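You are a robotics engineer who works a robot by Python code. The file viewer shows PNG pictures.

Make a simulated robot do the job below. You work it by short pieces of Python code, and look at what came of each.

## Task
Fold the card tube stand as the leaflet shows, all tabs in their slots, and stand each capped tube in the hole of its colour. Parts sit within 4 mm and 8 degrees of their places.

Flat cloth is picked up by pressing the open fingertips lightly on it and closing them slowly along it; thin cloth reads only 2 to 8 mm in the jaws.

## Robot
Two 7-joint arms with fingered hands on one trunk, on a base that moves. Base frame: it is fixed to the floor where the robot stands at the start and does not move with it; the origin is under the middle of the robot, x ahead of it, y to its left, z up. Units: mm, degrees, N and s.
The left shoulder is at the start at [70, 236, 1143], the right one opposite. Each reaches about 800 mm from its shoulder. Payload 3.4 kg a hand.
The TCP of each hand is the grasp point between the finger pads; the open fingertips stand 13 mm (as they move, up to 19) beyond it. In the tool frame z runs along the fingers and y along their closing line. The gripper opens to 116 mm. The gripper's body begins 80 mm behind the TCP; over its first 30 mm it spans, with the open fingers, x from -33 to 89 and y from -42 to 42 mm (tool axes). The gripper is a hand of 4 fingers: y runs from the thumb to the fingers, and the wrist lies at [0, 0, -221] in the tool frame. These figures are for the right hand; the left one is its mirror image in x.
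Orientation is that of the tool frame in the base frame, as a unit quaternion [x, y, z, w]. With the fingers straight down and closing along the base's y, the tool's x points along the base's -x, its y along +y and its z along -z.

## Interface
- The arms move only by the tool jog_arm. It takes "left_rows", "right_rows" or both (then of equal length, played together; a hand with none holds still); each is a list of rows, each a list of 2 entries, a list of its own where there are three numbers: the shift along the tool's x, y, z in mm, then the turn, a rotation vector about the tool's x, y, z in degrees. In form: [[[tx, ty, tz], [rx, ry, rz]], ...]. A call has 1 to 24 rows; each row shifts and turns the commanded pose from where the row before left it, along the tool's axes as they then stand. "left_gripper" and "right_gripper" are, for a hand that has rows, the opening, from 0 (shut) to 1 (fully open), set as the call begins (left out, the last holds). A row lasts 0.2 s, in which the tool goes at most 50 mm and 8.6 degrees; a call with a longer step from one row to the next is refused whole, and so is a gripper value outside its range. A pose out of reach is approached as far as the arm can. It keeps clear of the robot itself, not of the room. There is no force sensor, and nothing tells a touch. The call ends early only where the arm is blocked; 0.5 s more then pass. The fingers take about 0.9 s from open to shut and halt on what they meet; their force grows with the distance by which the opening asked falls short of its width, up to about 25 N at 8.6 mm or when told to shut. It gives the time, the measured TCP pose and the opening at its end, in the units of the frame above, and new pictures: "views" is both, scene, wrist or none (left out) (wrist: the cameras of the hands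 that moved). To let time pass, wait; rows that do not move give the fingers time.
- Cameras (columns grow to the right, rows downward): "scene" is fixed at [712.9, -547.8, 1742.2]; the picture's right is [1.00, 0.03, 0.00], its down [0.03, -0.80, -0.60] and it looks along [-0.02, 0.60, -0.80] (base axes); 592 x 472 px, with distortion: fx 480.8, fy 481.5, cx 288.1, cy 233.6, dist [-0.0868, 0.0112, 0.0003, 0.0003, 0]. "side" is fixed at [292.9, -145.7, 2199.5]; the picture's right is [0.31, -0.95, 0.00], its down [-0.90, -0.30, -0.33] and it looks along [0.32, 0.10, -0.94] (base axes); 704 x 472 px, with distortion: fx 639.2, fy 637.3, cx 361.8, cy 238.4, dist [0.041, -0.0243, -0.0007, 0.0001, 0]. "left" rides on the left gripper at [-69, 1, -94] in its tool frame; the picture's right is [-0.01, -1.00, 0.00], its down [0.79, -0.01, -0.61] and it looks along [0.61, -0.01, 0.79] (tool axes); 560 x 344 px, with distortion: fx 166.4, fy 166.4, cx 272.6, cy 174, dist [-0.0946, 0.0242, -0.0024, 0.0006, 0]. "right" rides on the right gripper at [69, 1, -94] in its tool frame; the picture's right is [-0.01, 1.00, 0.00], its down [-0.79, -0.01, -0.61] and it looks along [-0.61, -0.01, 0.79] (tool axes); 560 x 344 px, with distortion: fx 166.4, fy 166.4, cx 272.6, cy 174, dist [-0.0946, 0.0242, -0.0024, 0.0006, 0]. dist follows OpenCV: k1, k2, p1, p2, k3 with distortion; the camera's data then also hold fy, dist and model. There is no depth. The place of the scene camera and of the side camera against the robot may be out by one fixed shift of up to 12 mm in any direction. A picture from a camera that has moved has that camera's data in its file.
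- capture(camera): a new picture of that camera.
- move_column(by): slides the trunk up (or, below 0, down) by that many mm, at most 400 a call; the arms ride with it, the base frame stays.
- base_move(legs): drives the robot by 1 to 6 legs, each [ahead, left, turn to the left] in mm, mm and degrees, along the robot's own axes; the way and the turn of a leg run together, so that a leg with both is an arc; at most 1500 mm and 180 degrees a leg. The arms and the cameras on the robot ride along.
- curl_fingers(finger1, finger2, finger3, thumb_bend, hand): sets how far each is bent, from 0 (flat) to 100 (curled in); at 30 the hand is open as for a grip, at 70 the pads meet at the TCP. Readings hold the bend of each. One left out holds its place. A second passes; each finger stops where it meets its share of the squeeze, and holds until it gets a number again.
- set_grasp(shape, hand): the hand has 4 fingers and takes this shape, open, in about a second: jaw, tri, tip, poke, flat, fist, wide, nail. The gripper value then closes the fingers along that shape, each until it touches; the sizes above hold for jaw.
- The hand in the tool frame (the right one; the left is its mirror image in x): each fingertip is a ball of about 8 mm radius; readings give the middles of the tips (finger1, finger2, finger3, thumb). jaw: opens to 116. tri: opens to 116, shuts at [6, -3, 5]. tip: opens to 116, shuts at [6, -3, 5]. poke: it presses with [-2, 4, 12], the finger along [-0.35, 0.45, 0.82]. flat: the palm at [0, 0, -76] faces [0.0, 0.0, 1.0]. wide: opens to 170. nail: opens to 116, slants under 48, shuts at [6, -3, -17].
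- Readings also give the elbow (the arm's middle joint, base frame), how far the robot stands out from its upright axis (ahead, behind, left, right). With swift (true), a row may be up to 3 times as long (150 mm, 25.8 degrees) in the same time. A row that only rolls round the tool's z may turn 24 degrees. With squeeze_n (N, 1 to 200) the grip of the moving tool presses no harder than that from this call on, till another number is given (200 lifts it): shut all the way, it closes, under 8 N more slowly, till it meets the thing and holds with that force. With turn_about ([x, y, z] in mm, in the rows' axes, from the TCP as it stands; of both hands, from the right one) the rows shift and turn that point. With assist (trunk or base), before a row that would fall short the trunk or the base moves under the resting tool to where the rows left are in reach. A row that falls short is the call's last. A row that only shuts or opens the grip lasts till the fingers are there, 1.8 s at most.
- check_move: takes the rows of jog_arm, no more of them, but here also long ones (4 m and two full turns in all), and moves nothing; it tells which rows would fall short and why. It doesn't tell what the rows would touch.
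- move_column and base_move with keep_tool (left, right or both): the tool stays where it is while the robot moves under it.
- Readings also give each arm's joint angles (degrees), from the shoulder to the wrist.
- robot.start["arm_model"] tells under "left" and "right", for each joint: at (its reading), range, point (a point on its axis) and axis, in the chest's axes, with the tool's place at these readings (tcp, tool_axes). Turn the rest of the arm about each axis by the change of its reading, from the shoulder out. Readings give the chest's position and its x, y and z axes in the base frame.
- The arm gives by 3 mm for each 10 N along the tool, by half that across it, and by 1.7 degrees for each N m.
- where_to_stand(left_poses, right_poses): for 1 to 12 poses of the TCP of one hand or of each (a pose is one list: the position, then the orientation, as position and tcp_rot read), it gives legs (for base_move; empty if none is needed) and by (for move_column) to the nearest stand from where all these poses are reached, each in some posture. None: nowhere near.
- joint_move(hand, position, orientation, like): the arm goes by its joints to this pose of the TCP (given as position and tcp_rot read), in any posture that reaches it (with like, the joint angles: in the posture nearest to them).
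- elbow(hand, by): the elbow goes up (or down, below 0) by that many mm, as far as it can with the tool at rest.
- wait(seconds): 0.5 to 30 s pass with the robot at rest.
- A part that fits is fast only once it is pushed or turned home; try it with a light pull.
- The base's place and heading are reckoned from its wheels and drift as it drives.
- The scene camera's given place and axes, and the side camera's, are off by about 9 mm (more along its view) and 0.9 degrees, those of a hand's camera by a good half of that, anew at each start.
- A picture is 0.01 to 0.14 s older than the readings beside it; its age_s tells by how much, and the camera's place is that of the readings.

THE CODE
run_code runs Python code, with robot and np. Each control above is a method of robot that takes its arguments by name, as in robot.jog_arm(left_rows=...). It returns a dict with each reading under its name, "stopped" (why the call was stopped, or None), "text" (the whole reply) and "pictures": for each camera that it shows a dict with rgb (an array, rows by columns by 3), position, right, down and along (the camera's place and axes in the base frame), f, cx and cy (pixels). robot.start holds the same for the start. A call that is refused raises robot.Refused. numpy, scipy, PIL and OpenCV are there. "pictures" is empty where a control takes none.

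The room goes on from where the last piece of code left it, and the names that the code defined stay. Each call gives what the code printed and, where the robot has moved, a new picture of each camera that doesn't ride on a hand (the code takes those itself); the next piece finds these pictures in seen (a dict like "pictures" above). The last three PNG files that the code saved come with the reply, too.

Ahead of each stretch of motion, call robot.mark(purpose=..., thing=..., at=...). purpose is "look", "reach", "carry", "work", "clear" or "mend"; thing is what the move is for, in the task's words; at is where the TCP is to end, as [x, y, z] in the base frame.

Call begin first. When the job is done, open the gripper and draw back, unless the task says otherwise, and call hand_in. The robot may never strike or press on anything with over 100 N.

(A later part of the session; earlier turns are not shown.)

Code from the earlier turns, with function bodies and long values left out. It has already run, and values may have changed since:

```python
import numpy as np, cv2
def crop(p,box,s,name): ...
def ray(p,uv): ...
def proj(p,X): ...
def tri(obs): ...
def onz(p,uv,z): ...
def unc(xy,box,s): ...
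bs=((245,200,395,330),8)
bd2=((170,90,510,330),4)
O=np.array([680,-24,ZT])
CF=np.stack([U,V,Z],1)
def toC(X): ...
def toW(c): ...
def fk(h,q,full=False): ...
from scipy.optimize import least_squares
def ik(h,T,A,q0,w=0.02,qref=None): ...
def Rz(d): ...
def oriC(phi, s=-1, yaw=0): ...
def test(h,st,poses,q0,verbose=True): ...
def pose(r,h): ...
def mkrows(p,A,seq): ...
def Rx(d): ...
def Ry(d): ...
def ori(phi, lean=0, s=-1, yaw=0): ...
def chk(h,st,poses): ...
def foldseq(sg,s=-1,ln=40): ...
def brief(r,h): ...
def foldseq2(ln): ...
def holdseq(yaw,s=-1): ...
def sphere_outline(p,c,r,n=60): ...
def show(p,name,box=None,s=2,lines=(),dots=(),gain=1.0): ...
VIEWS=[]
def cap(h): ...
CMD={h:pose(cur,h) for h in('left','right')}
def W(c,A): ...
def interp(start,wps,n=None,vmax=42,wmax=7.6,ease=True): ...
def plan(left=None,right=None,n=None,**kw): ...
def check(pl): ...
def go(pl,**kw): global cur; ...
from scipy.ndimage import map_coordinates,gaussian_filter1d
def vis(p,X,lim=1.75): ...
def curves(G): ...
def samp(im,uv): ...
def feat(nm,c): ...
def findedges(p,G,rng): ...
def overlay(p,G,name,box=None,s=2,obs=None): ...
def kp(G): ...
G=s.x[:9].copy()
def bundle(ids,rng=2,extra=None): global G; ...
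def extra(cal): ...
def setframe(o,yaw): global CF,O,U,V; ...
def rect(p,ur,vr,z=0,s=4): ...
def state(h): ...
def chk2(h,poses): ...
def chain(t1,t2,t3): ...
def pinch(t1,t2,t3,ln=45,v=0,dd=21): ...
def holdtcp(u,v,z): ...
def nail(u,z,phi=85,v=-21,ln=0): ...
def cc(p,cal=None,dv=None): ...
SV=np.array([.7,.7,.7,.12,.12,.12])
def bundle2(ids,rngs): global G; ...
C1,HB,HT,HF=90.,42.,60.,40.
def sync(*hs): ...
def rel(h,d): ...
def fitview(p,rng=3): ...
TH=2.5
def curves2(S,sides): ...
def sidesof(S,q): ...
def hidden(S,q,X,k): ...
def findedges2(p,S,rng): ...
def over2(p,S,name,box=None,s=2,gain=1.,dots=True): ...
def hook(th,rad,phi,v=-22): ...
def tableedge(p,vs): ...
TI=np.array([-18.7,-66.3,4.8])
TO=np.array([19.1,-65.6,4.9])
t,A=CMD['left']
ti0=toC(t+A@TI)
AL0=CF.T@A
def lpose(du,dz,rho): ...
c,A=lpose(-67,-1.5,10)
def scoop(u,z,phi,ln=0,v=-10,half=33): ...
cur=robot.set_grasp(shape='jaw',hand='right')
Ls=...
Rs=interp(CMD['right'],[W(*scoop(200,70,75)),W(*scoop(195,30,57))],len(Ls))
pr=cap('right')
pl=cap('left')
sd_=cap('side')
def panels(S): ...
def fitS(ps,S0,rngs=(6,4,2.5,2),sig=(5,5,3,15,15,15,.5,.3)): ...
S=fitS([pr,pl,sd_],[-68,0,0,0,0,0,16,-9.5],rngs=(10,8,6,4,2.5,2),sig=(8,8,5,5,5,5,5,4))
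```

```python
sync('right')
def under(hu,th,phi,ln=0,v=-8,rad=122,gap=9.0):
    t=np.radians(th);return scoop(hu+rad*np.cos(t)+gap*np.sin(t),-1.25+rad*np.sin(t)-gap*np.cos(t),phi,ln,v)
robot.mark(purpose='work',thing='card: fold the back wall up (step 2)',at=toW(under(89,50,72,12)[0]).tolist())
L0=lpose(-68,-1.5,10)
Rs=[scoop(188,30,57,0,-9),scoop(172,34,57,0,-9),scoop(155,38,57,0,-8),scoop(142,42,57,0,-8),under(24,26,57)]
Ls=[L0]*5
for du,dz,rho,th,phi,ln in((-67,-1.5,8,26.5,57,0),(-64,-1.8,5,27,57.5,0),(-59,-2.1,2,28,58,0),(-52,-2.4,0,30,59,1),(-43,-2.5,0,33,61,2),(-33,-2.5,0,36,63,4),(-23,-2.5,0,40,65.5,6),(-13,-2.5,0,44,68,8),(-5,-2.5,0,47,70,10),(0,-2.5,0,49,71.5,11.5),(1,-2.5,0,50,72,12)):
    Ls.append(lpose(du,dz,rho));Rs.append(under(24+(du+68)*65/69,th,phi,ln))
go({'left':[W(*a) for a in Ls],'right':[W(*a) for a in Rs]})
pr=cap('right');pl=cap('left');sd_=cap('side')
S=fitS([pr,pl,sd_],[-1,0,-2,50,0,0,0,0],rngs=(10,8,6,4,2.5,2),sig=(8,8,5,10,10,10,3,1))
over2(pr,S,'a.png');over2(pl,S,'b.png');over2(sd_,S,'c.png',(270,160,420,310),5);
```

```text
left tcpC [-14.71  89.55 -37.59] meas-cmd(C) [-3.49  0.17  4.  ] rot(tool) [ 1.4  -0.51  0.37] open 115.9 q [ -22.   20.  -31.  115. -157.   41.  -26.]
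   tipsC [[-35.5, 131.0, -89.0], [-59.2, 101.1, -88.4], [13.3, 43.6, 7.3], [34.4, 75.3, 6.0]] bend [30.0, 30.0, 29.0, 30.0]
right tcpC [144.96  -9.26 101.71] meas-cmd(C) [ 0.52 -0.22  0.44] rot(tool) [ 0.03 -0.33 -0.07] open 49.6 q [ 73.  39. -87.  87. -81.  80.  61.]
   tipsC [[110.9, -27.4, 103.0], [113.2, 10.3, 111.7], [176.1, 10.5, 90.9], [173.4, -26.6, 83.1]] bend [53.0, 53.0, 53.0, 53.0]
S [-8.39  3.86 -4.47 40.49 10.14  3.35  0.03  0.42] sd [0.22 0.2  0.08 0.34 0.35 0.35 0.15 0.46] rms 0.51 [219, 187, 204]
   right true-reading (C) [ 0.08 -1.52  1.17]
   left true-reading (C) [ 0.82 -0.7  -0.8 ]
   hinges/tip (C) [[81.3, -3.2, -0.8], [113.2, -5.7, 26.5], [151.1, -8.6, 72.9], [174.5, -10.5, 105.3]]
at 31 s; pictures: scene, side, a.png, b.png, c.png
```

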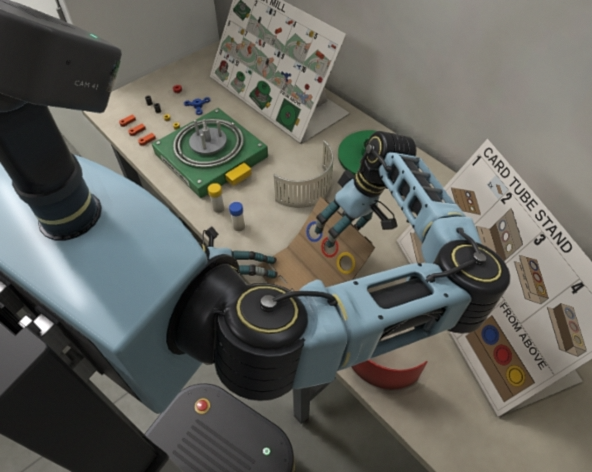

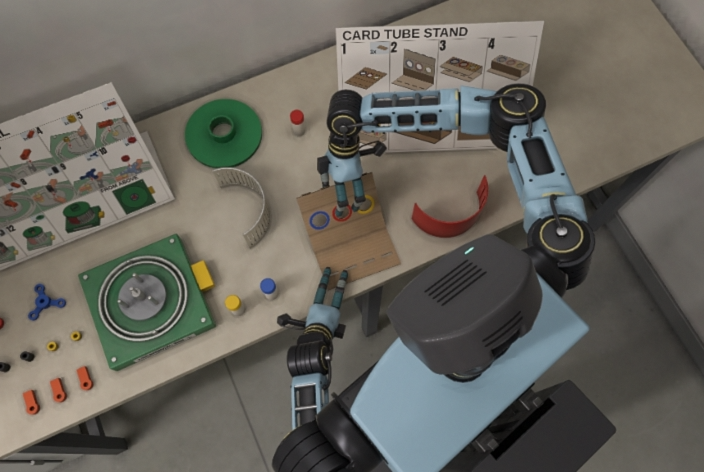

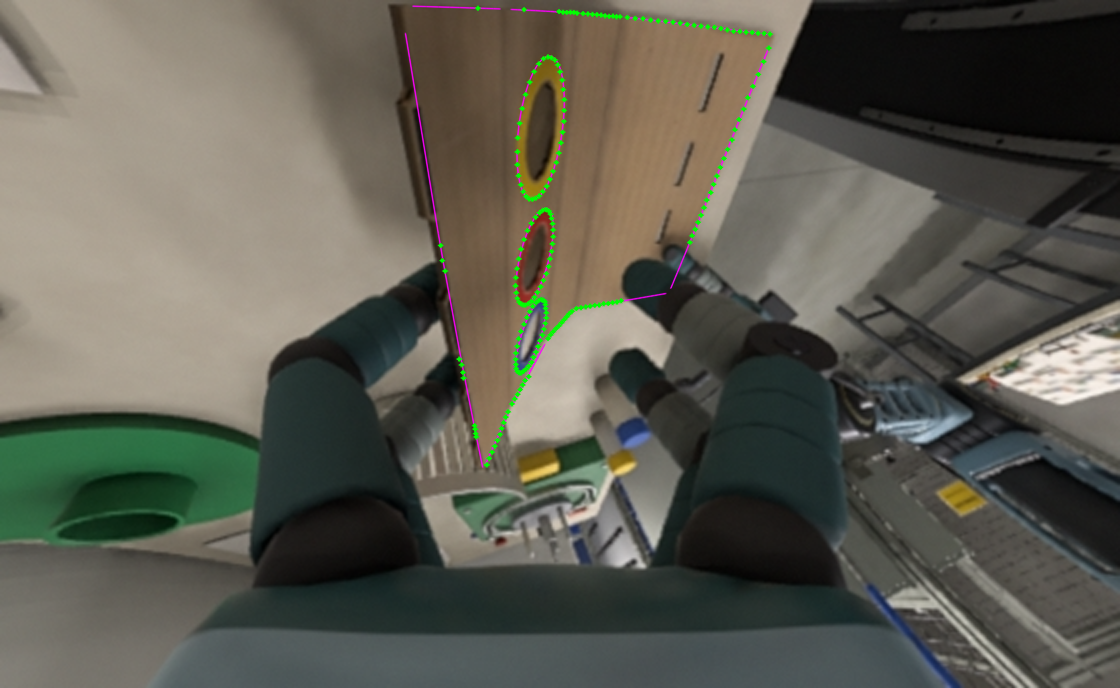

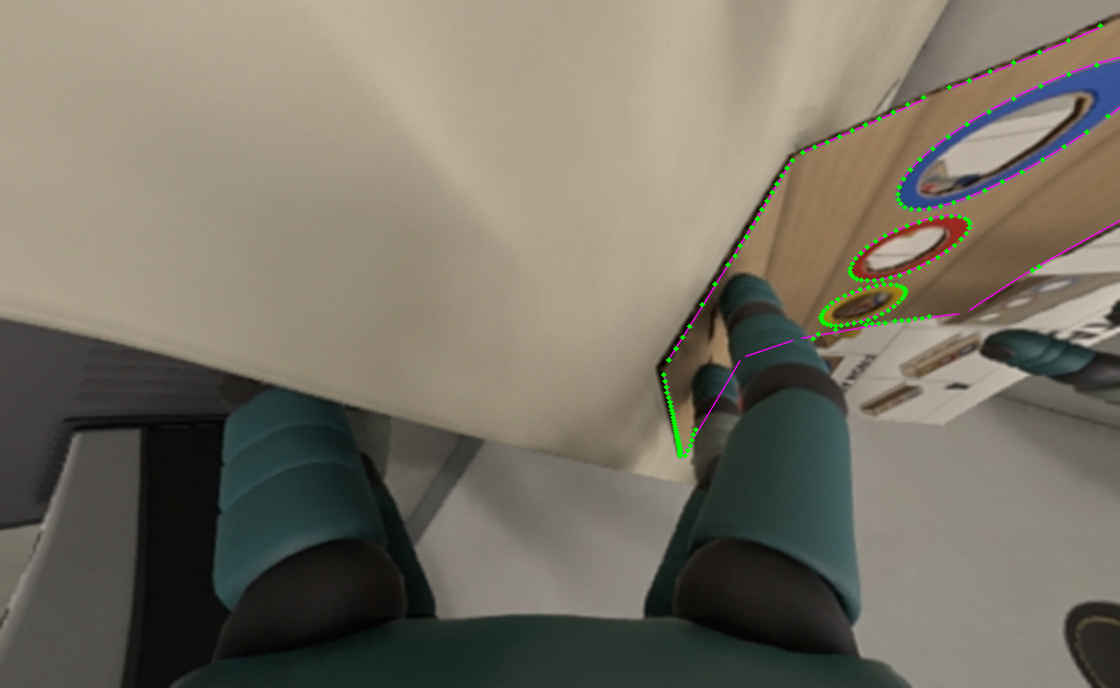

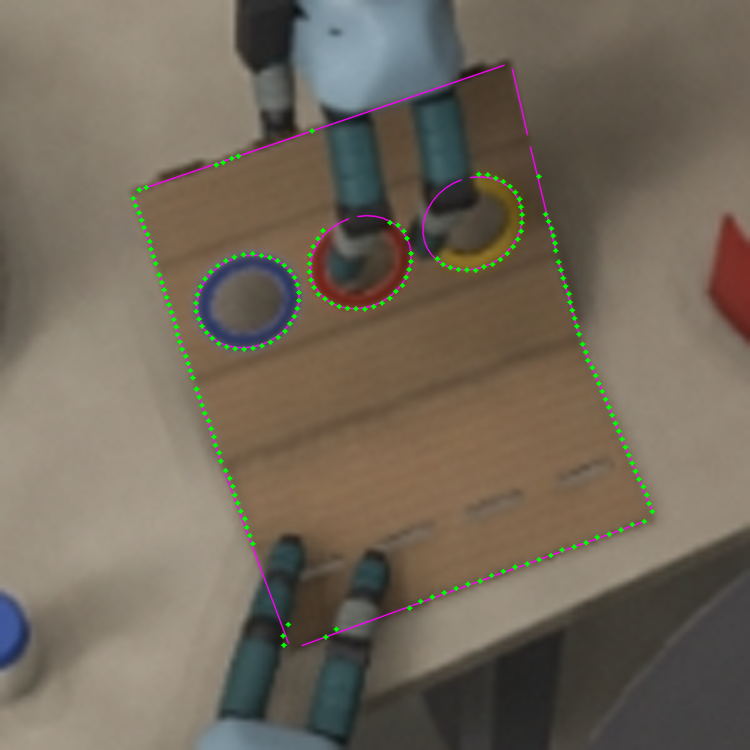

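```python
O_old,CF_old=O.copy(),CF.copy();YAW=G[3]
def reframe(S):
    global YAW
    o=toW([S[0],S[1],0]);YAW+=S[2];setframe(o,YAW);S=S.copy();S[:3]=0;return S
S=reframe(S);sync('right')
for h in CMD: state(h)
def pinch(t1,t2,t3,ln=43,v=0,dd=22,dphi=0):
    p1,p2,p3,p4,d=chain(t1,t2,t3);A=ori(t1+t2+t3+dphi,-ln);return p3+dd*d[2]+[0,v,0]-A[:,2]*5,A
path=[pinch(52,10,3,16,dphi=9),pinch(62,10,3,25,dphi=4),pinch(75,10,3,35),pinch(88,10,3,41),pinch(102,10,3)]
path2=[pinch(97,25,5),pinch(92,45,8),pinch(90,60,10),pinch(88,58,35),pinch(86,55,55),pinch(84,50,70),pinch(80,45,85)]
print(chk2('right',path+path2))
for p in path+path2:
    c,A=p;print(c,'cam',c+A@[89,0,-94],'lowknuckle',c+A@[19,55,-45],c+A@[-19,55,-45],'wrist',c+A@[0,0,-221])
pr_=VIEWS[-3]
print('red arc',toC(tri([(cc(VIEWS[2]),unc((982,455),*bd2)),(cc(VIEWS[3]),unc((925,787),*bs))])[0]),[toC(onz(cc(VIEWS[2]),unc(q,*bd2),O[2]-TH)) for q in((968,515),(1000,555),(1050,582),(1100,590))])
```

```text
left tcpC [-12.98  84.94 -37.59] meas-cmd(C) [-3.5 -0.1  4. ] rot(tool) [ 1.4  -0.51  0.37] open 115.9 q [ -22.   20.  -31.  115. -157.   41.  -26.]
   tipsC [[-36.9, 124.7, -89.0], [-58.2, 92.9, -88.4], [18.5, 41.3, 7.3], [37.1, 74.6, 6.0]] bend [30.0, 30.0, 29.0, 30.0]
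right tcpC [153.91  -1.12 101.71] meas-cmd(C) [0. 0. 0.] rot(tool) [0. 0. 0.] open 49.6 q [ 73.  39. -87.  87. -81.  80.  61.]
   tipsC [[121.4, -21.9, 103.0], [120.7, 15.9, 111.7], [183.4, 21.0, 90.9], [183.6, -16.2, 83.1]] bend [53.0, 53.0, 53.0, 53.0]
6, 7:joint 4, 5 at it
[154.65  -1.38 109.38] cam [ 172.79 -112.84  172.66] lowknuckle [112.26 -32.05 161.09] [115.15   4.48 171.16] wrist [213.2  -62.29 313.59]
[134.82  -2.11 118.6 ] cam [ 143.9 -122.5  165.3] lowknuckle [ 87.08 -38.35 161.24] [ 90.14  -3.91 177.01] wrist [173.04 -95.51 315.21]
[107.01  -2.87 125.17] cam [ 107.92 -129.69  151.11] lowknuckle [ 52.95 -44.24 153.04] [ 53.71 -13.11 174.82] wrist [ 113.33 -129.63  306.09]
[ 78.2   -3.28 125.44] cam [  75.8  -132.12  137.76] lowknuckle [ 20.11 -47.14 136.05] [ 15.35 -18.46 160.52] wrist [  46.37 -148.27  289.17]
[ 47.95  -3.41 118.72] cam [  44.55 -132.61  126.01] lowknuckle [-10.33 -48.   113.56] [-21.28 -20.2  137.04] wrist [ -20.36 -154.13  265.2 ]
[ 37.65  -3.41 111.81] cam [  32.8  -132.61  118.24] lowknuckle [-18.29 -48.    94.65] [-33.88 -20.2  115.34] wrist [ -59.63 -154.13  240.89]
[23.64 -3.41 96.36] cam [  17.04 -132.61  100.98] lowknuckle [-24.25 -48.    62.75] [-45.48 -20.2   77.62] wrist [-108.76 -154.13  189.07]
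[13.93 -3.41 79.53] cam [   6.37 -132.61   82.28] lowknuckle [-23.63 -48.    34.67] [-47.98 -20.2   43.53] wrist [-137.95 -154.13  134.81]
[16.07 -3.41 73.83] cam [   8.02 -132.61   73.69] lowknuckle [ -2.92 -48.    18.49] [-28.83 -20.2   18.04] wrist [-145.53 -154.13   71.01]
[21.64 -3.41 71.33] cam [  13.9  -132.61   69.12] lowknuckle [ 17.62 -48.    12.97] [ -7.29 -20.2    5.82] wrist [-133.73 -154.13   26.78]
[29.27 -3.41 73.24] cam [  21.92 -132.61   69.97] lowknuckle [ 33.41 -48.    14.88] [  9.74 -20.2    4.34] wrist [-118.38 -154.13    7.5 ]
[40.66 -3.41 76.43] cam [  33.69 -132.61   72.41] lowknuckle [ 50.88 -48.    18.82] [ 28.44 -20.2    5.87] wrist [ -99.32 -154.13   -4.38]
red arc [  88.19 -147.34   93.34] [array([  90.03, -148.47,   -2.5 ]), array([  61.39, -156.18,   -2.5 ]), array([  36.63, -176.2 ,   -2.5 ]), array([  22.41, -200.48,   -2.5 ])]
at 31 s; pictures: scene, side
```

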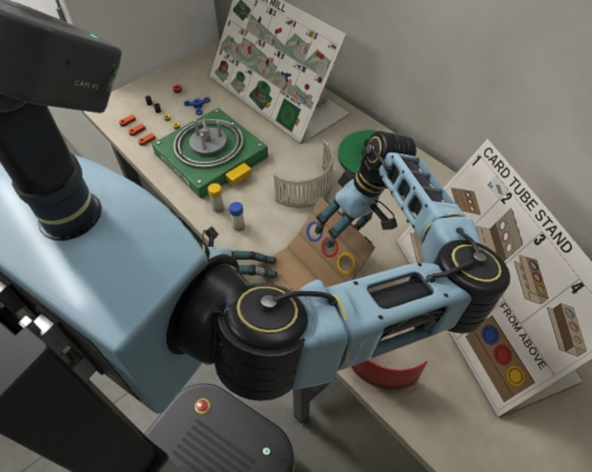

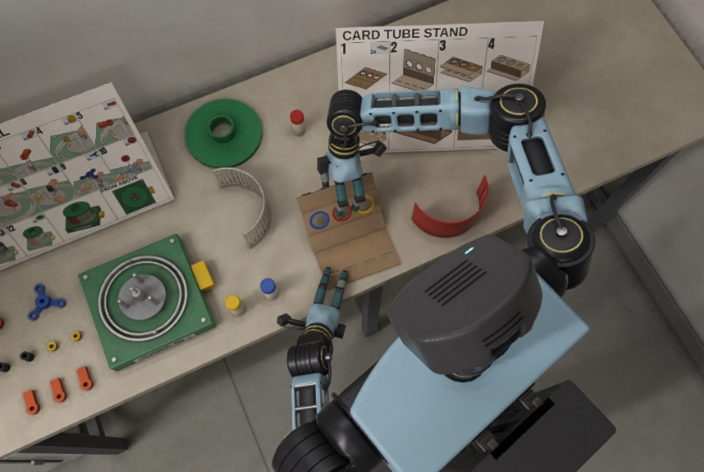

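```python
def bp(p,uv,x):
    t,A=p['tcp'];o,d=ray(cc(p,None,np.zeros(6)),uv);o=A.T@(o-t);d=A.T@d;return o+d*(x-o[0])/d[0]
p=[v for v in VIEWS if v['cam']=='right'][-2]
print('open50',[bp(p,np.array(q)/2,19) for q in((443,283),(412,308),(312,372),(790,360),(678,303))])
print('open116',[bp(VIEWS[1],np.array(q)/2,19) for q in((347,286),(337,303),(302,368),(805,362))])
def mk(ln,v=0,dz=0):
    pp=[pinch(52,10,3,16,v,dphi=9),pinch(62,10,3,25,v,dphi=4),pinch(75,10,3,35,v),pinch(88,10,3,ln-2,v),pinch(102,10,3,ln,v)]+[pinch(*a,ln,v) for a in((97,25,5),(92,45,8),(90,60,10),(88,58,35),(86,55,55),(84,50,70))]
    return [(c-[0,0,dz],A) for c,A in pp]
for ln,v,dz in((46,0,0),(49,0,0),(46,20,0),(46,-15,0),(43,0,30),(43,0,60),(40,0,60)): print(ln,v,dz,chk2('right',mk(ln,v,dz)))
```

```text
open50 [array([ 19.  , -30.68,   4.99]), array([ 19.  , -36.03, -10.95]), array([ 19.  , -51.06, -39.08]), array([ 19.  ,  59.92, -37.31]), array([ 19.  ,  41.62, -10.34])]
open116 [array([ 19.  , -64.68,   0.61]), array([ 19.  , -62.38, -10.47]), array([ 19.  , -55.76, -39.94]), array([ 19.  ,  57.14, -40.07])]
46 0 0 ok
49 0 0 ok
46 20 0 ok
46 -15 0 6, 7:joint 4, 5 at it
43 0 30 ok
43 0 60 ok
40 0 60 ok
at 31 s; pictures: scene, side
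```

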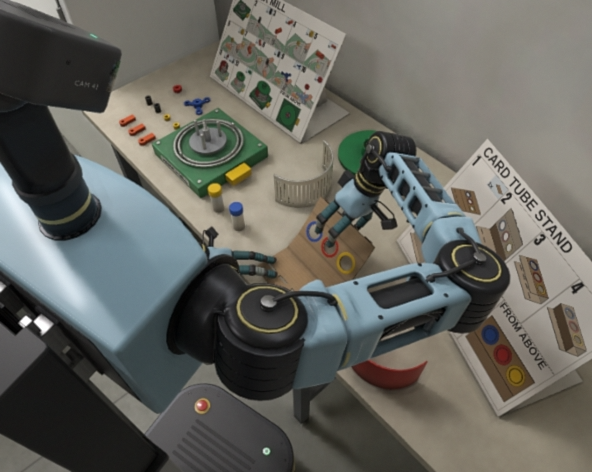

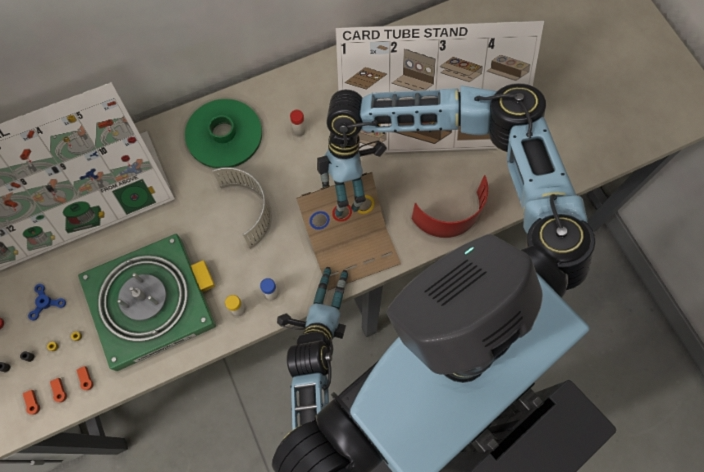

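```python
LN,PV,DD=46,10,21.5
def pn(t1,t2,t3,ln=LN,dd=DD,dphi=0,v=PV): return pinch(t1,t2,t3,ln,v,dd,dphi)
path=[pn(50,10,3,16,20,9,3),pn(61,10,3,26,20,4,6),pn(75,10,3,36,20,0,9),pn(88,10,3,43,20.5),pn(96,10,3,46,21),pn(103,10,3)]
robot.mark(purpose='work',thing='card: fold the back wall up (step 2)',at=toW(path[-1][0]).tolist())
go(plan(right=[W(*p) for p in path],vmax=16,wmax=6),right_gripper=0.17);state('left')
pr=cap('right');pl=cap('left');sd_=cap('side');sc=cap('scene')
S=fitS([pr,pl,sd_],[0,0,0,99,10,3,0,0],rngs=(10,8,6,4,2.5,2),sig=(5,5,3,10,10,10,2,.5))
over2(pr,S,'a.png');over2(pl,S,'b.png');
```

```text
right tcpC [ 44.82   6.59 117.81] meas-cmd(C) [-1.34  0.19  0.46] rot(tool) [-0.07 -0.05  0.04] open 20.3 q [  19.   68.  -62.  142. -164.   39.   94.]
   tipsC [[36.2, -2.6, 94.7], [24.3, 22.9, 120.1], [57.2, 23.0, 135.0], [68.3, -3.6, 111.1]] bend [63.0, 64.0, 63.0, 63.0]
left tcpC [-11.18  83.49 -38.49] meas-cmd(C) [-1.7  -1.54  3.1 ] rot(tool) [ 1.13 -0.24 -0.  ] open 115.2 q [ -22.   20.  -31.  115. -157.   42.  -26.]
   tipsC [[-35.6, 123.0, -89.9], [-56.9, 91.2, -88.9], [20.7, 40.1, 6.3], [39.7, 72.3, 6.8]] bend [30.0, 30.0, 29.0, 30.0]
S [  1.4   -0.72   0.01 101.79   6.84   1.76   0.44   0.41] sd [0.27 0.33 0.1  0.29 0.39 0.45 0.17 0.37] rms 0.62 [106, 142, 39]
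   right true-reading (C) [-0.09  1.2   0.04]
   left true-reading (C) [ 0.32 -0.73 -0.86]
   hinges/tip (C) [[91.4, -0.7, -0.1], [82.5, -0.7, 40.9], [62.9, -0.7, 97.6], [48.7, -0.7, 135.0]]
at 35 s; pictures: scene, side, a.png, b.png
```

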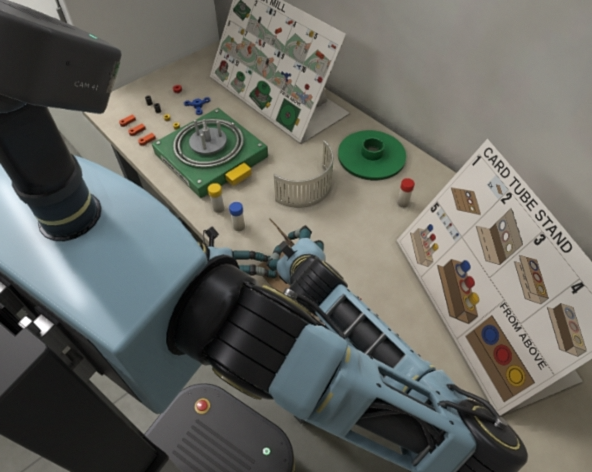

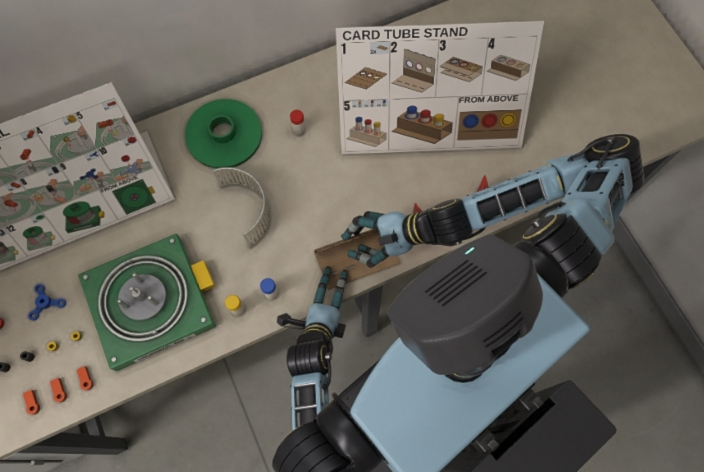

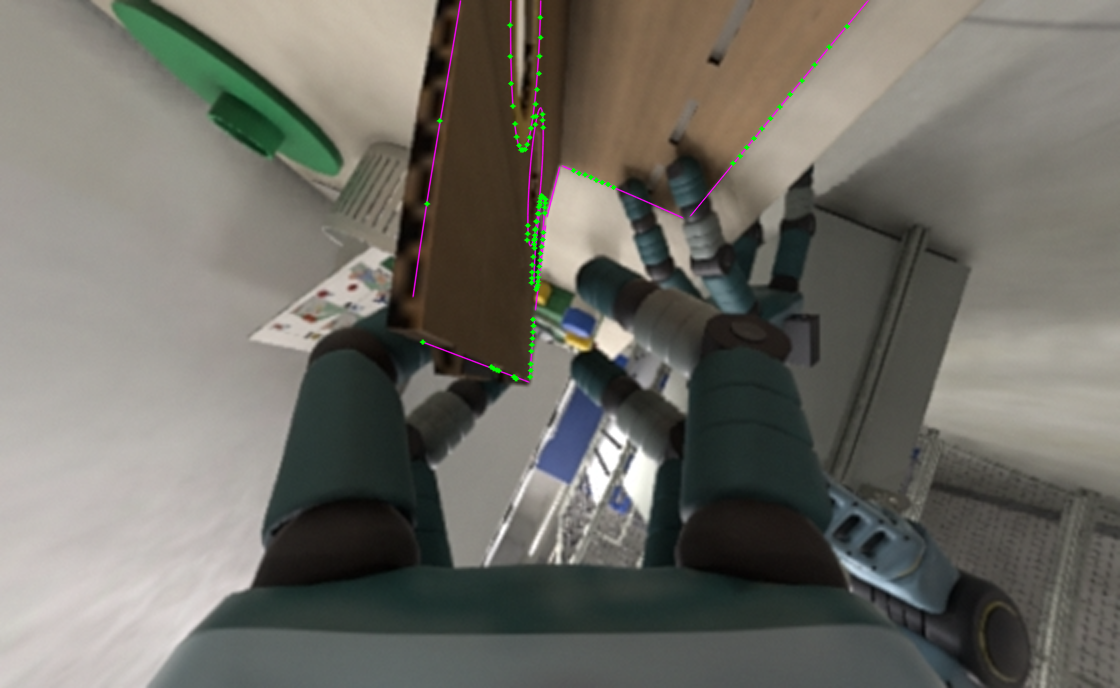

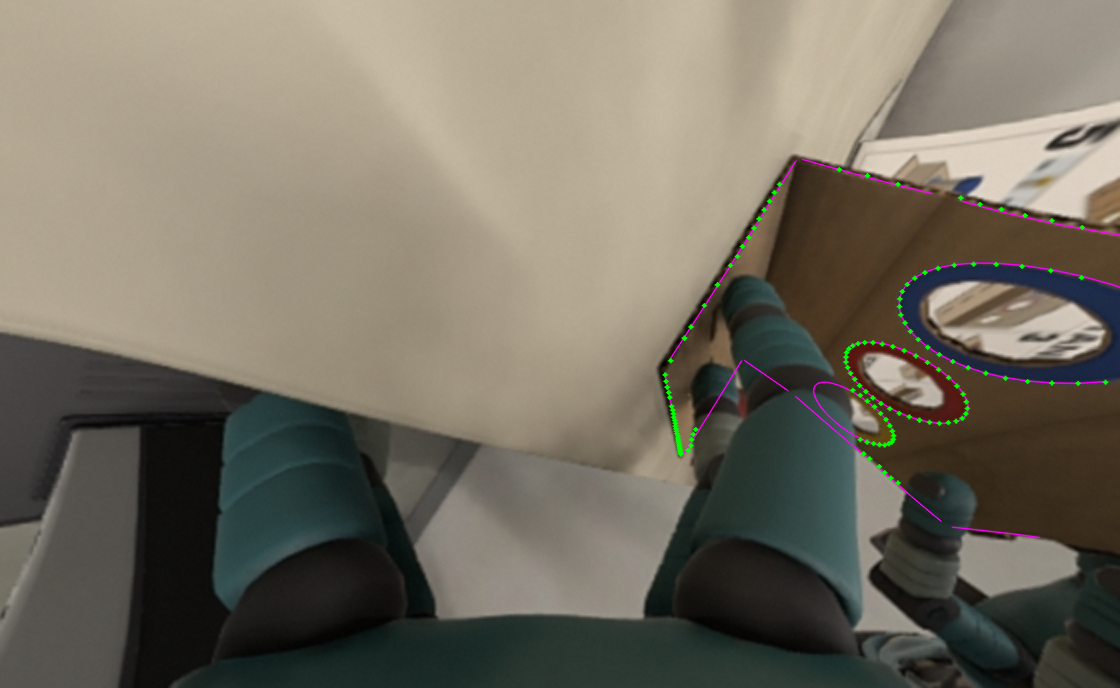

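```python
S=reframe(S)
robot.mark(purpose='work',thing='card: back wall upright (step 2)',at=toW(pn(93,0,0)[0]).tolist())
go(plan(right=[W(*pn(100,6,2,dd=21)),W(*pn(93,0,0,dd=21))],vmax=14,wmax=6));state('left')
pr=cap('right');pl=cap('left');sd_=cap('side');sc=cap('scene')
S=fitS([pr,pl,sd_],[0,0,0,92,0,0,0,0],rngs=(10,8,6,4,2.5,2),sig=(2,2,1,10,10,10,1,.5))
over2(pr,S,'a.png');over2(pl,S,'b.png');
```

```text
right tcpC [ 82.49   3.84 126.51] meas-cmd(C) [-0.9  -2.56  1.46] rot(tool) [ 0.03 -0.03  0.01] open 19.9 q [  36.   68.  -62.  129. -108.   39.   71.]
   tipsC [[65.5, -5.3, 108.6], [64.5, 20.2, 136.6], [99.3, 20.7, 137.8], [101.5, -6.3, 111.2]] bend [63.0, 64.0, 64.0, 63.0]
left tcpC [-12.32  84.03 -38.19] meas-cmd(C) [-1.46 -1.72  3.4 ] rot(tool) [ 1.06 -0.31  0.03] open 115.8 q [ -22.   20.  -31.  115. -157.   42.  -26.]
   tipsC [[-36.8, 123.6, -89.5], [-58.0, 91.9, -88.6], [18.2, 40.6, 5.9], [39.2, 72.2, 6.1]] bend [30.0, 30.0, 30.0, 30.0]
S [-0.24  0.51 -0.18 86.93  2.75  2.69  0.21  0.48] sd [0.23 0.21 0.09 0.3  0.38 0.38 0.15 0.37] rms 0.65 [107, 165, 111]
   right true-reading (C) [0.67 0.51 0.03]
   left true-reading (C) [ 0.13 -0.44 -0.69]
   hinges/tip (C) [[89.8, 0.2, -0.4], [91.9, 0.2, 41.5], [92.0, 0.2, 101.5], [90.2, 0.2, 141.5]]
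at 36 s; pictures: scene, side, a.png, b.png
```

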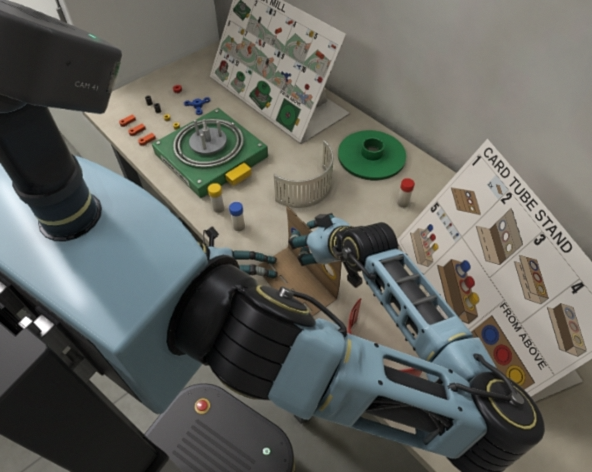

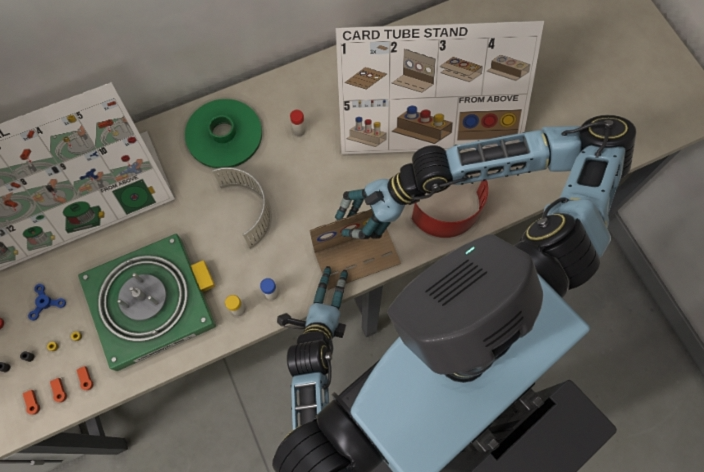

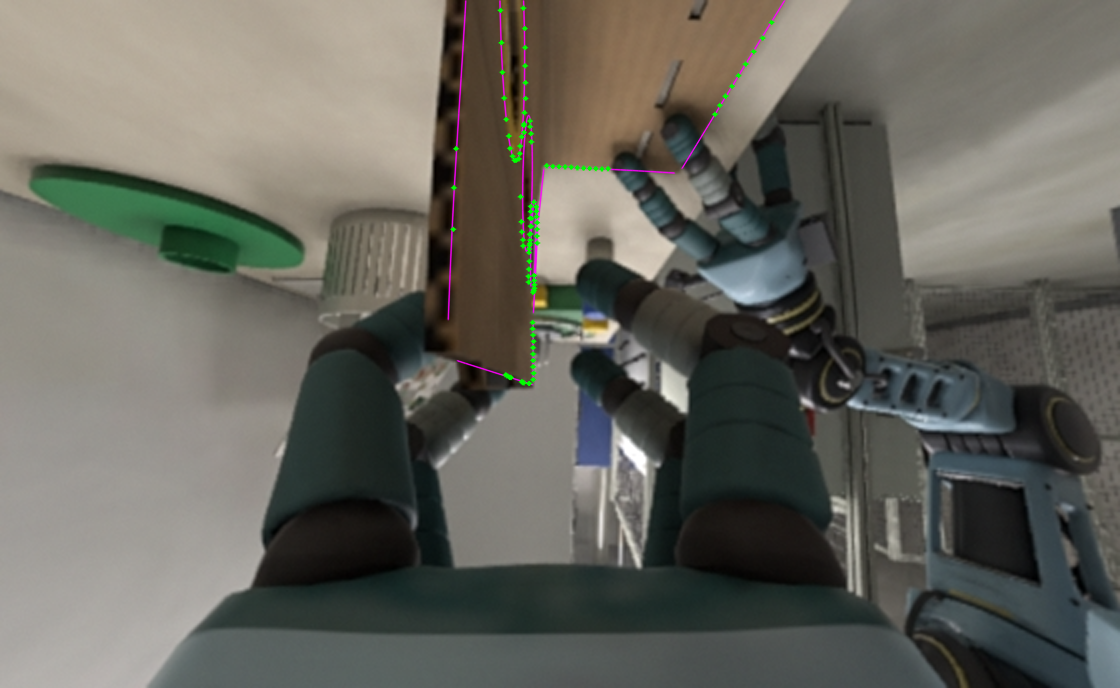

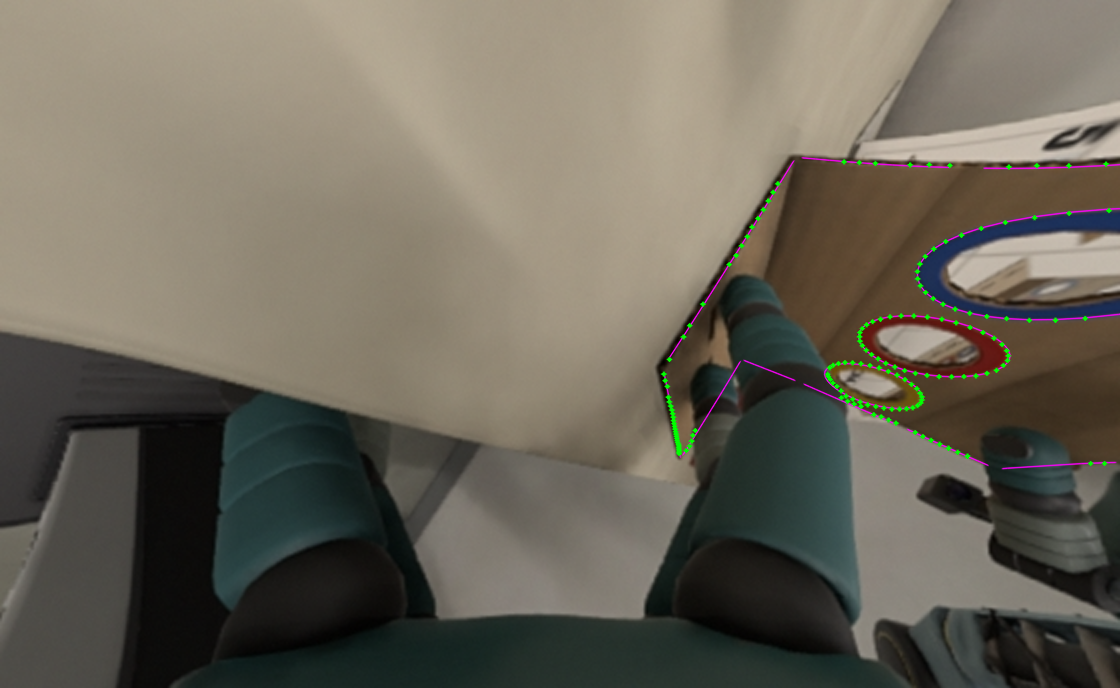

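```python
robot.mark(purpose='look',thing='card: spring-back of the back wall',at=CMD['right'][0].tolist())
go({'right':[CMD['right']]},right_gripper=0.7)
pr=cap('right');pl=cap('left');sd_=cap('side');sc=cap('scene')
S=fitS([pr,pl,sd_],[0,0,0,82,1,1,0,0],rngs=(14,10,8,6,4,2.5,2),sig=(2,2,1,10,10,10,1,.5))
over2(pr,S,'a.png');over2(pl,S,'b.png');
```

```text
right tcpC [ 81.64   4.71 125.71] meas-cmd(C) [-1.74 -1.69  0.66] rot(tool) [ 0.03 -0.03  0.01] open 82.3 q [  36.   68.  -62.  129. -108.   39.   71.]
   tipsC [[33.5, -4.8, 105.8], [33.1, 21.0, 133.1], [132.0, 20.2, 138.8], [131.7, -4.3, 110.9]] bend [42.0, 42.0, 40.0, 42.0]
S [-0.13  0.51 -0.2  73.83  2.5   1.63  0.17  0.63] sd [0.22 0.19 0.09 0.29 0.36 0.4  0.15 0.36] rms 0.58 [149, 179, 172]
   right true-reading (C) [ 0.02 -0.67 -0.27]
   left true-reading (C) [ 0.43 -0.32 -0.77]
   hinges/tip (C) [[89.9, 0.2, -0.3], [101.4, 0.2, 40.0], [115.4, 0.1, 98.4], [123.7, 0.1, 137.5]]
at 37 s; pictures: scene, side, a.png, b.png
```

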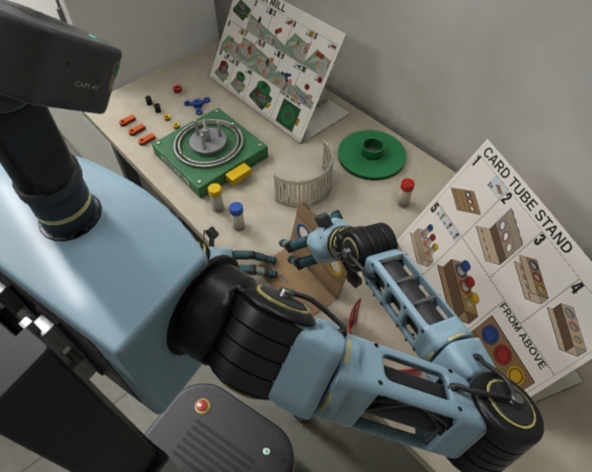

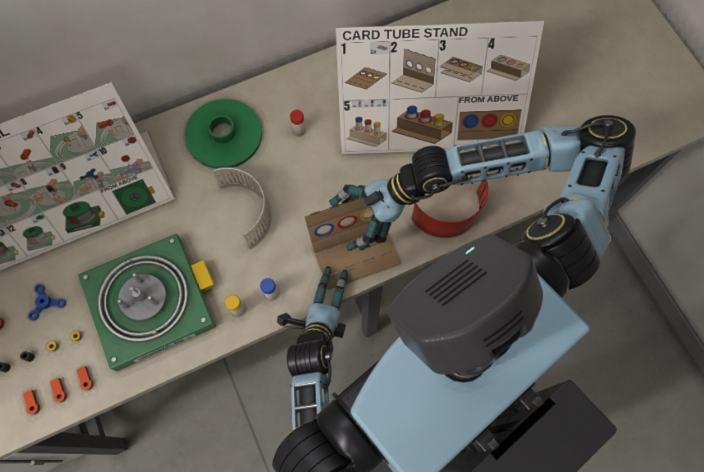

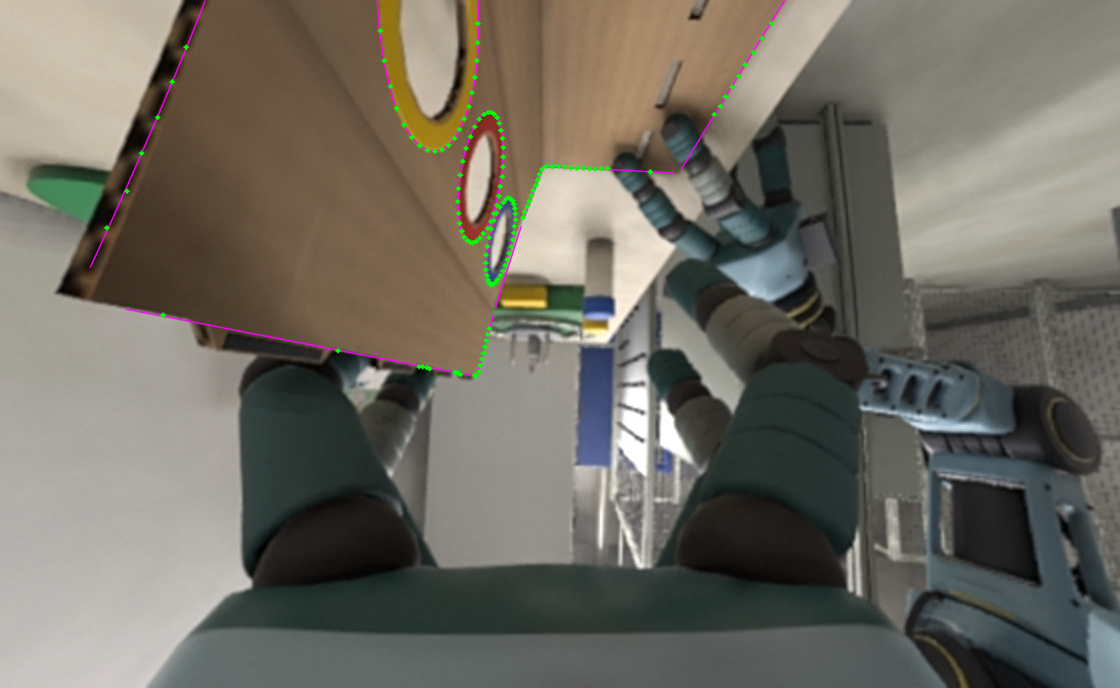

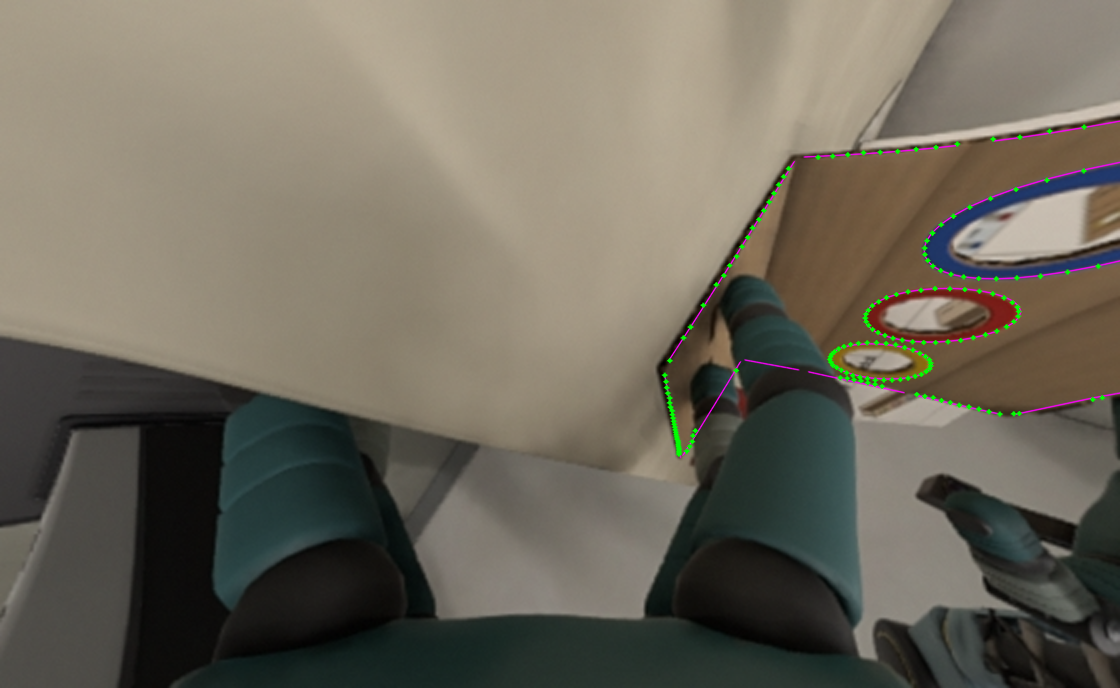

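```python
go({'right':[rel('right',(10,0,-5))]},right_gripper=1.0)
pr=cap('right');pl=cap('left');sd_=cap('side');sc=cap('scene')
S=fitS([pr,pl,sd_],[0,0,0,69,2,1,0,0],rngs=(14,10,8,6,4,2.5,2),sig=(2,2,1,10,10,10,1,.5))
def gaps(S,h='right'):
    t,A=pose(cur,h);out=[]
    for f in cur[h+'_fingertips']:
        X=t+A@np.array(f);best=None
        for k,(o,d,n,v,L) in enumerate(panels(S)):
            a=(X-o)@d;b=(X-o)@n;dist=np.hypot(a-np.clip(a,0,L),b)
            if best is None or dist<best[0]: best=(dist,k,a,b)
        out.append('panel%d along %.1f normal %.1f'%best[1:])
    print(out)
gaps(S)
over2(pr,S,'a.png');over2(pl,S,'b.png');
```

```text
right tcpC [ 91.38   4.61 120.51] meas-cmd(C) [-2.   -1.79  0.46] rot(tool) [ 0.03 -0.03  0.01] open 115.4 q [  36.   67.  -62.  127. -106.   39.   68.]
   tipsC [[26.5, -5.4, 100.2], [24.8, 21.4, 127.2], [156.5, 20.3, 135.6], [158.7, -5.7, 107.9]] bend [30.0, 30.0, 30.0, 29.0]
S [-0.04  0.4  -0.2  67.61  2.5   1.57  0.24  0.47] sd [0.21 0.19 0.08 0.3  0.35 0.39 0.15 0.36] rms 0.57 [154, 185, 182]
   right true-reading (C) [0.78 0.12 0.31]
   left true-reading (C) [ 0.27 -0.21 -0.75]
   hinges/tip (C) [[90.0, 0.1, -0.4], [105.8, 0.0, 38.5], [126.0, -0.0, 95.0], [138.4, -0.1, 133.0]]
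['panel2 along 31.4 normal 95.4', 'panel2 along 56.3 normal 106.1', 'panel3 along 48.1 normal -16.3', 'panel3 along 22.5 normal -27.2']
at 38 s; pictures: scene, side, a.png, b.png
```

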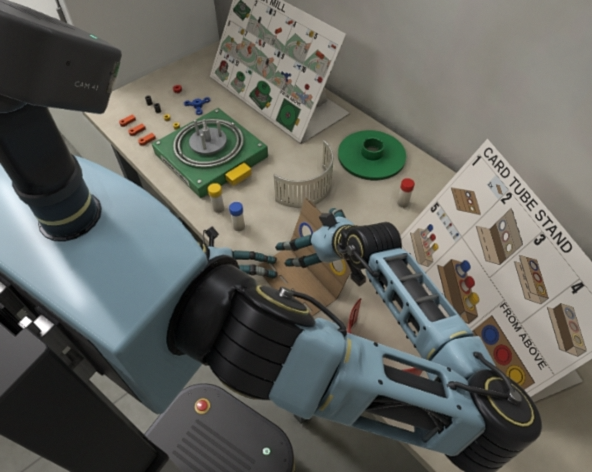

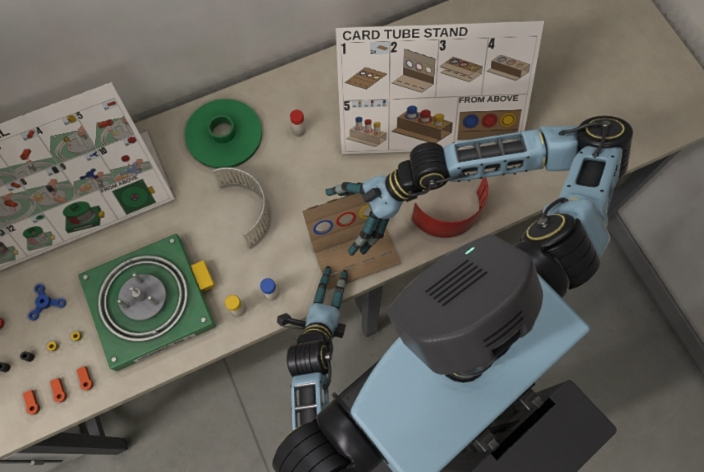

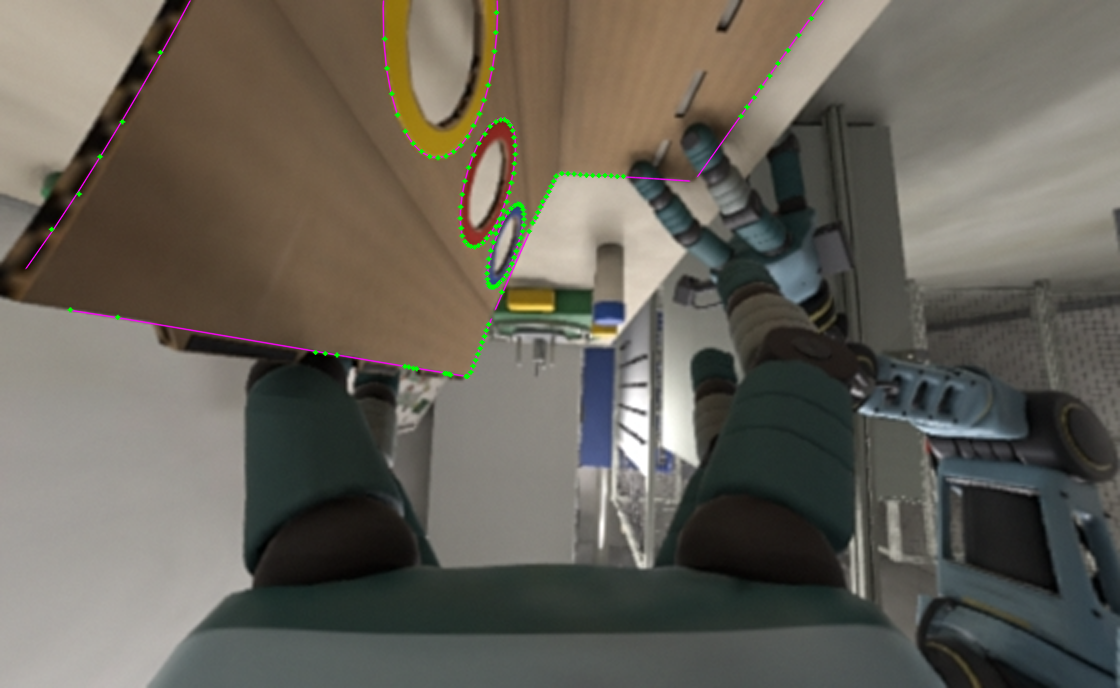

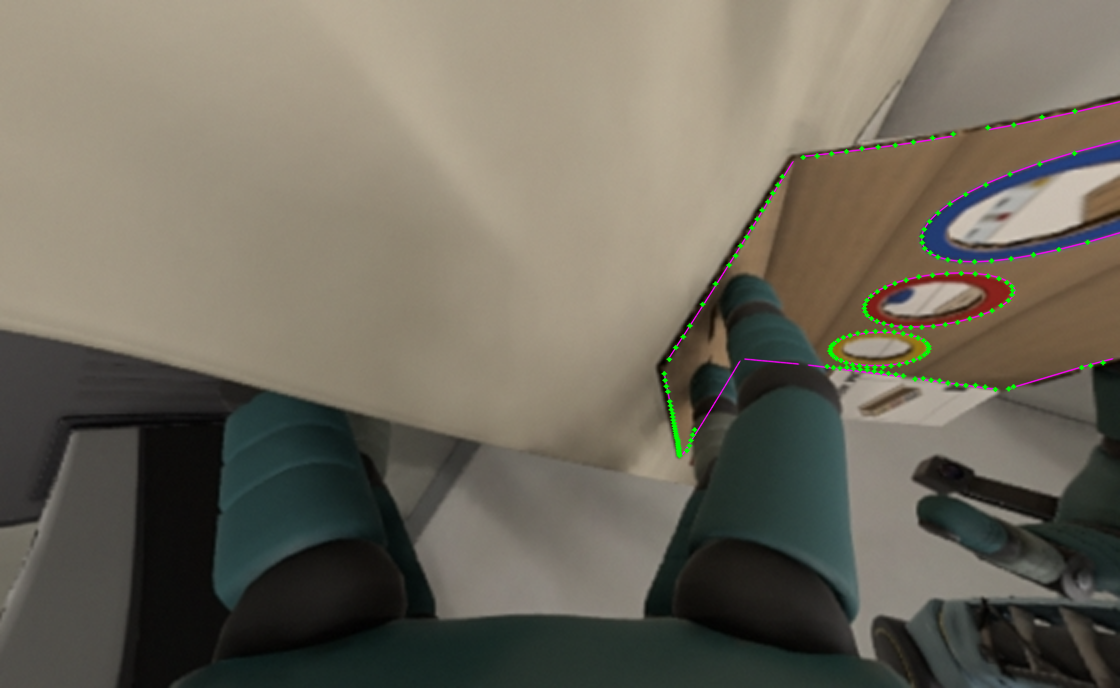

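```python
KEY=[(70,3,2),(95,4,2),(122,6,2),(108,28,3),(90,55,4),(72,80,4),(57,101,4),(58,85,28),(60,65,58),(61,50,85),(62,43,98),(68,46,80),(75,50,60)]
def dense(keys,n=3):
    keys=np.array(keys,float);out=[keys[0]]
    for a,b in zip(keys[:-1],keys[1:]): out+=[a+(b-a)*k/n for k in range(1,n+1)]
    return out
# hand as spheres (tool frame): lower knuckles, body, wrist, camera
def handpts(half=8.5):
    yk=42+(half-8)*.55 if half<33 else 57
    P_=[((x,s*half,5),8) for x in(19,-19) for s in(1,-1)]+[((x,s*yk,-37),12.5) for x in(19,-19) for s in(1,-1)]
    P_+=[((x,s*30,z),14) for x in(19,-19) for s in(1,-1) for z in(-85,-110)]+[((0,0,-145),45),((0,0,-180),45),((0,0,-221),58),((72,0,-97),20)]
    return np.array([p[0] for p in P_],float),np.array([p[1] for p in P_],float)
def tableclear(c,A,half=8.5):
    Pp,r=handpts(half);X=c+Pp@A.T;Xo=(toW([0,0,0])+X@CF.T-O_old)@CF_old
    du=np.maximum(-36-Xo[:,0],0);dz=np.maximum(X[:,2],0)+np.minimum(X[:,2]+33,0)
    d=np.hypot(du,dz)-r;k=np.argmin(d);return round(d[k],1),int(k)
for a in KEY:
    c,A=pn(*a);print(a,c,tableclear(c,A),'tip',chain(*a)[3][[0,2]],'cam',c+A@[89,0,-94])
for ln,v,dz in((46,10,0),(46,10,40),(46,10,80),(43,10,80)):
    print(ln,v,dz,chk2('right',[(c-[0,0,dz],A) for c,A in [pn(*a,ln=ln,v=v) for a in KEY]]))
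```

```text
(70, 3, 2) [128.37   6.4  119.72] (np.float64(93.0), 1) tip [132.26 134.23] cam [ 128.7  -123.04  120.95]
(95, 4, 2) [ 72.19   6.4  124.37] (np.float64(97.9), 0) tip [ 69.32 139.12] cam [  71.94 -123.04  125.62]
(122, 6, 2) [ 14.75   6.4  100.78] (np.float64(70.3), 4) tip [  5.09 112.29] cam [  13.93 -123.04  101.76]
(108, 28, 3) [15.01  6.4  96.76] (np.float64(60.2), 4) tip [  3.67 106.62] cam [  14.05 -123.04   97.6 ]
(90, 55, 4) [19.44  6.4  88.03] (np.float64(45.5), 4) tip [ 6.56 95.77] cam [  18.35 -123.04   88.68]
(72, 80, 4) [27.19  6.4  77.02] (np.float64(30.8), 4) tip [13.46 83.13] cam [  26.02 -123.04   77.54]
(57, 101, 4) [33.49  6.4  64.17] (np.float64(15.2), 4) tip [19.2  68.81] cam [  32.28 -123.04   64.56]
(58, 85, 28) [39.67  6.4  74.38] (np.float64(22.0), 4) tip [24.83 76.73] cam [  38.41 -123.04   74.58]
(60, 65, 58) [51.65  6.4  82.97] (np.float64(26.2), 6) tip [36.64 82.18] cam [  50.37 -123.04   82.9 ]
(61, 50, 85) [64.85  6.4  84.62] (np.float64(12.8), 16) tip [50.41 80.47] cam [  63.63 -123.04   84.26]
(62, 43, 98) [71.2   6.4  84.03] (np.float64(-2.2), 17) tip [57.37 78.16] cam [  70.03 -123.04   83.53]
(68, 46, 80) [57.1   6.4  86.46] (np.float64(20.0), 16) tip [42.52 82.83] cam [  55.86 -123.04   86.15]
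(75, 50, 60) [41.58  6.4  86.29] (np.float64(28.2), 6) tip [26.61 84.98] cam [  40.31 -123.04   86.18]
46 10 0 ok
46 10 40 ok
46 10 80 ok
43 10 80 ok
at 38 s; pictures: scene, side
```

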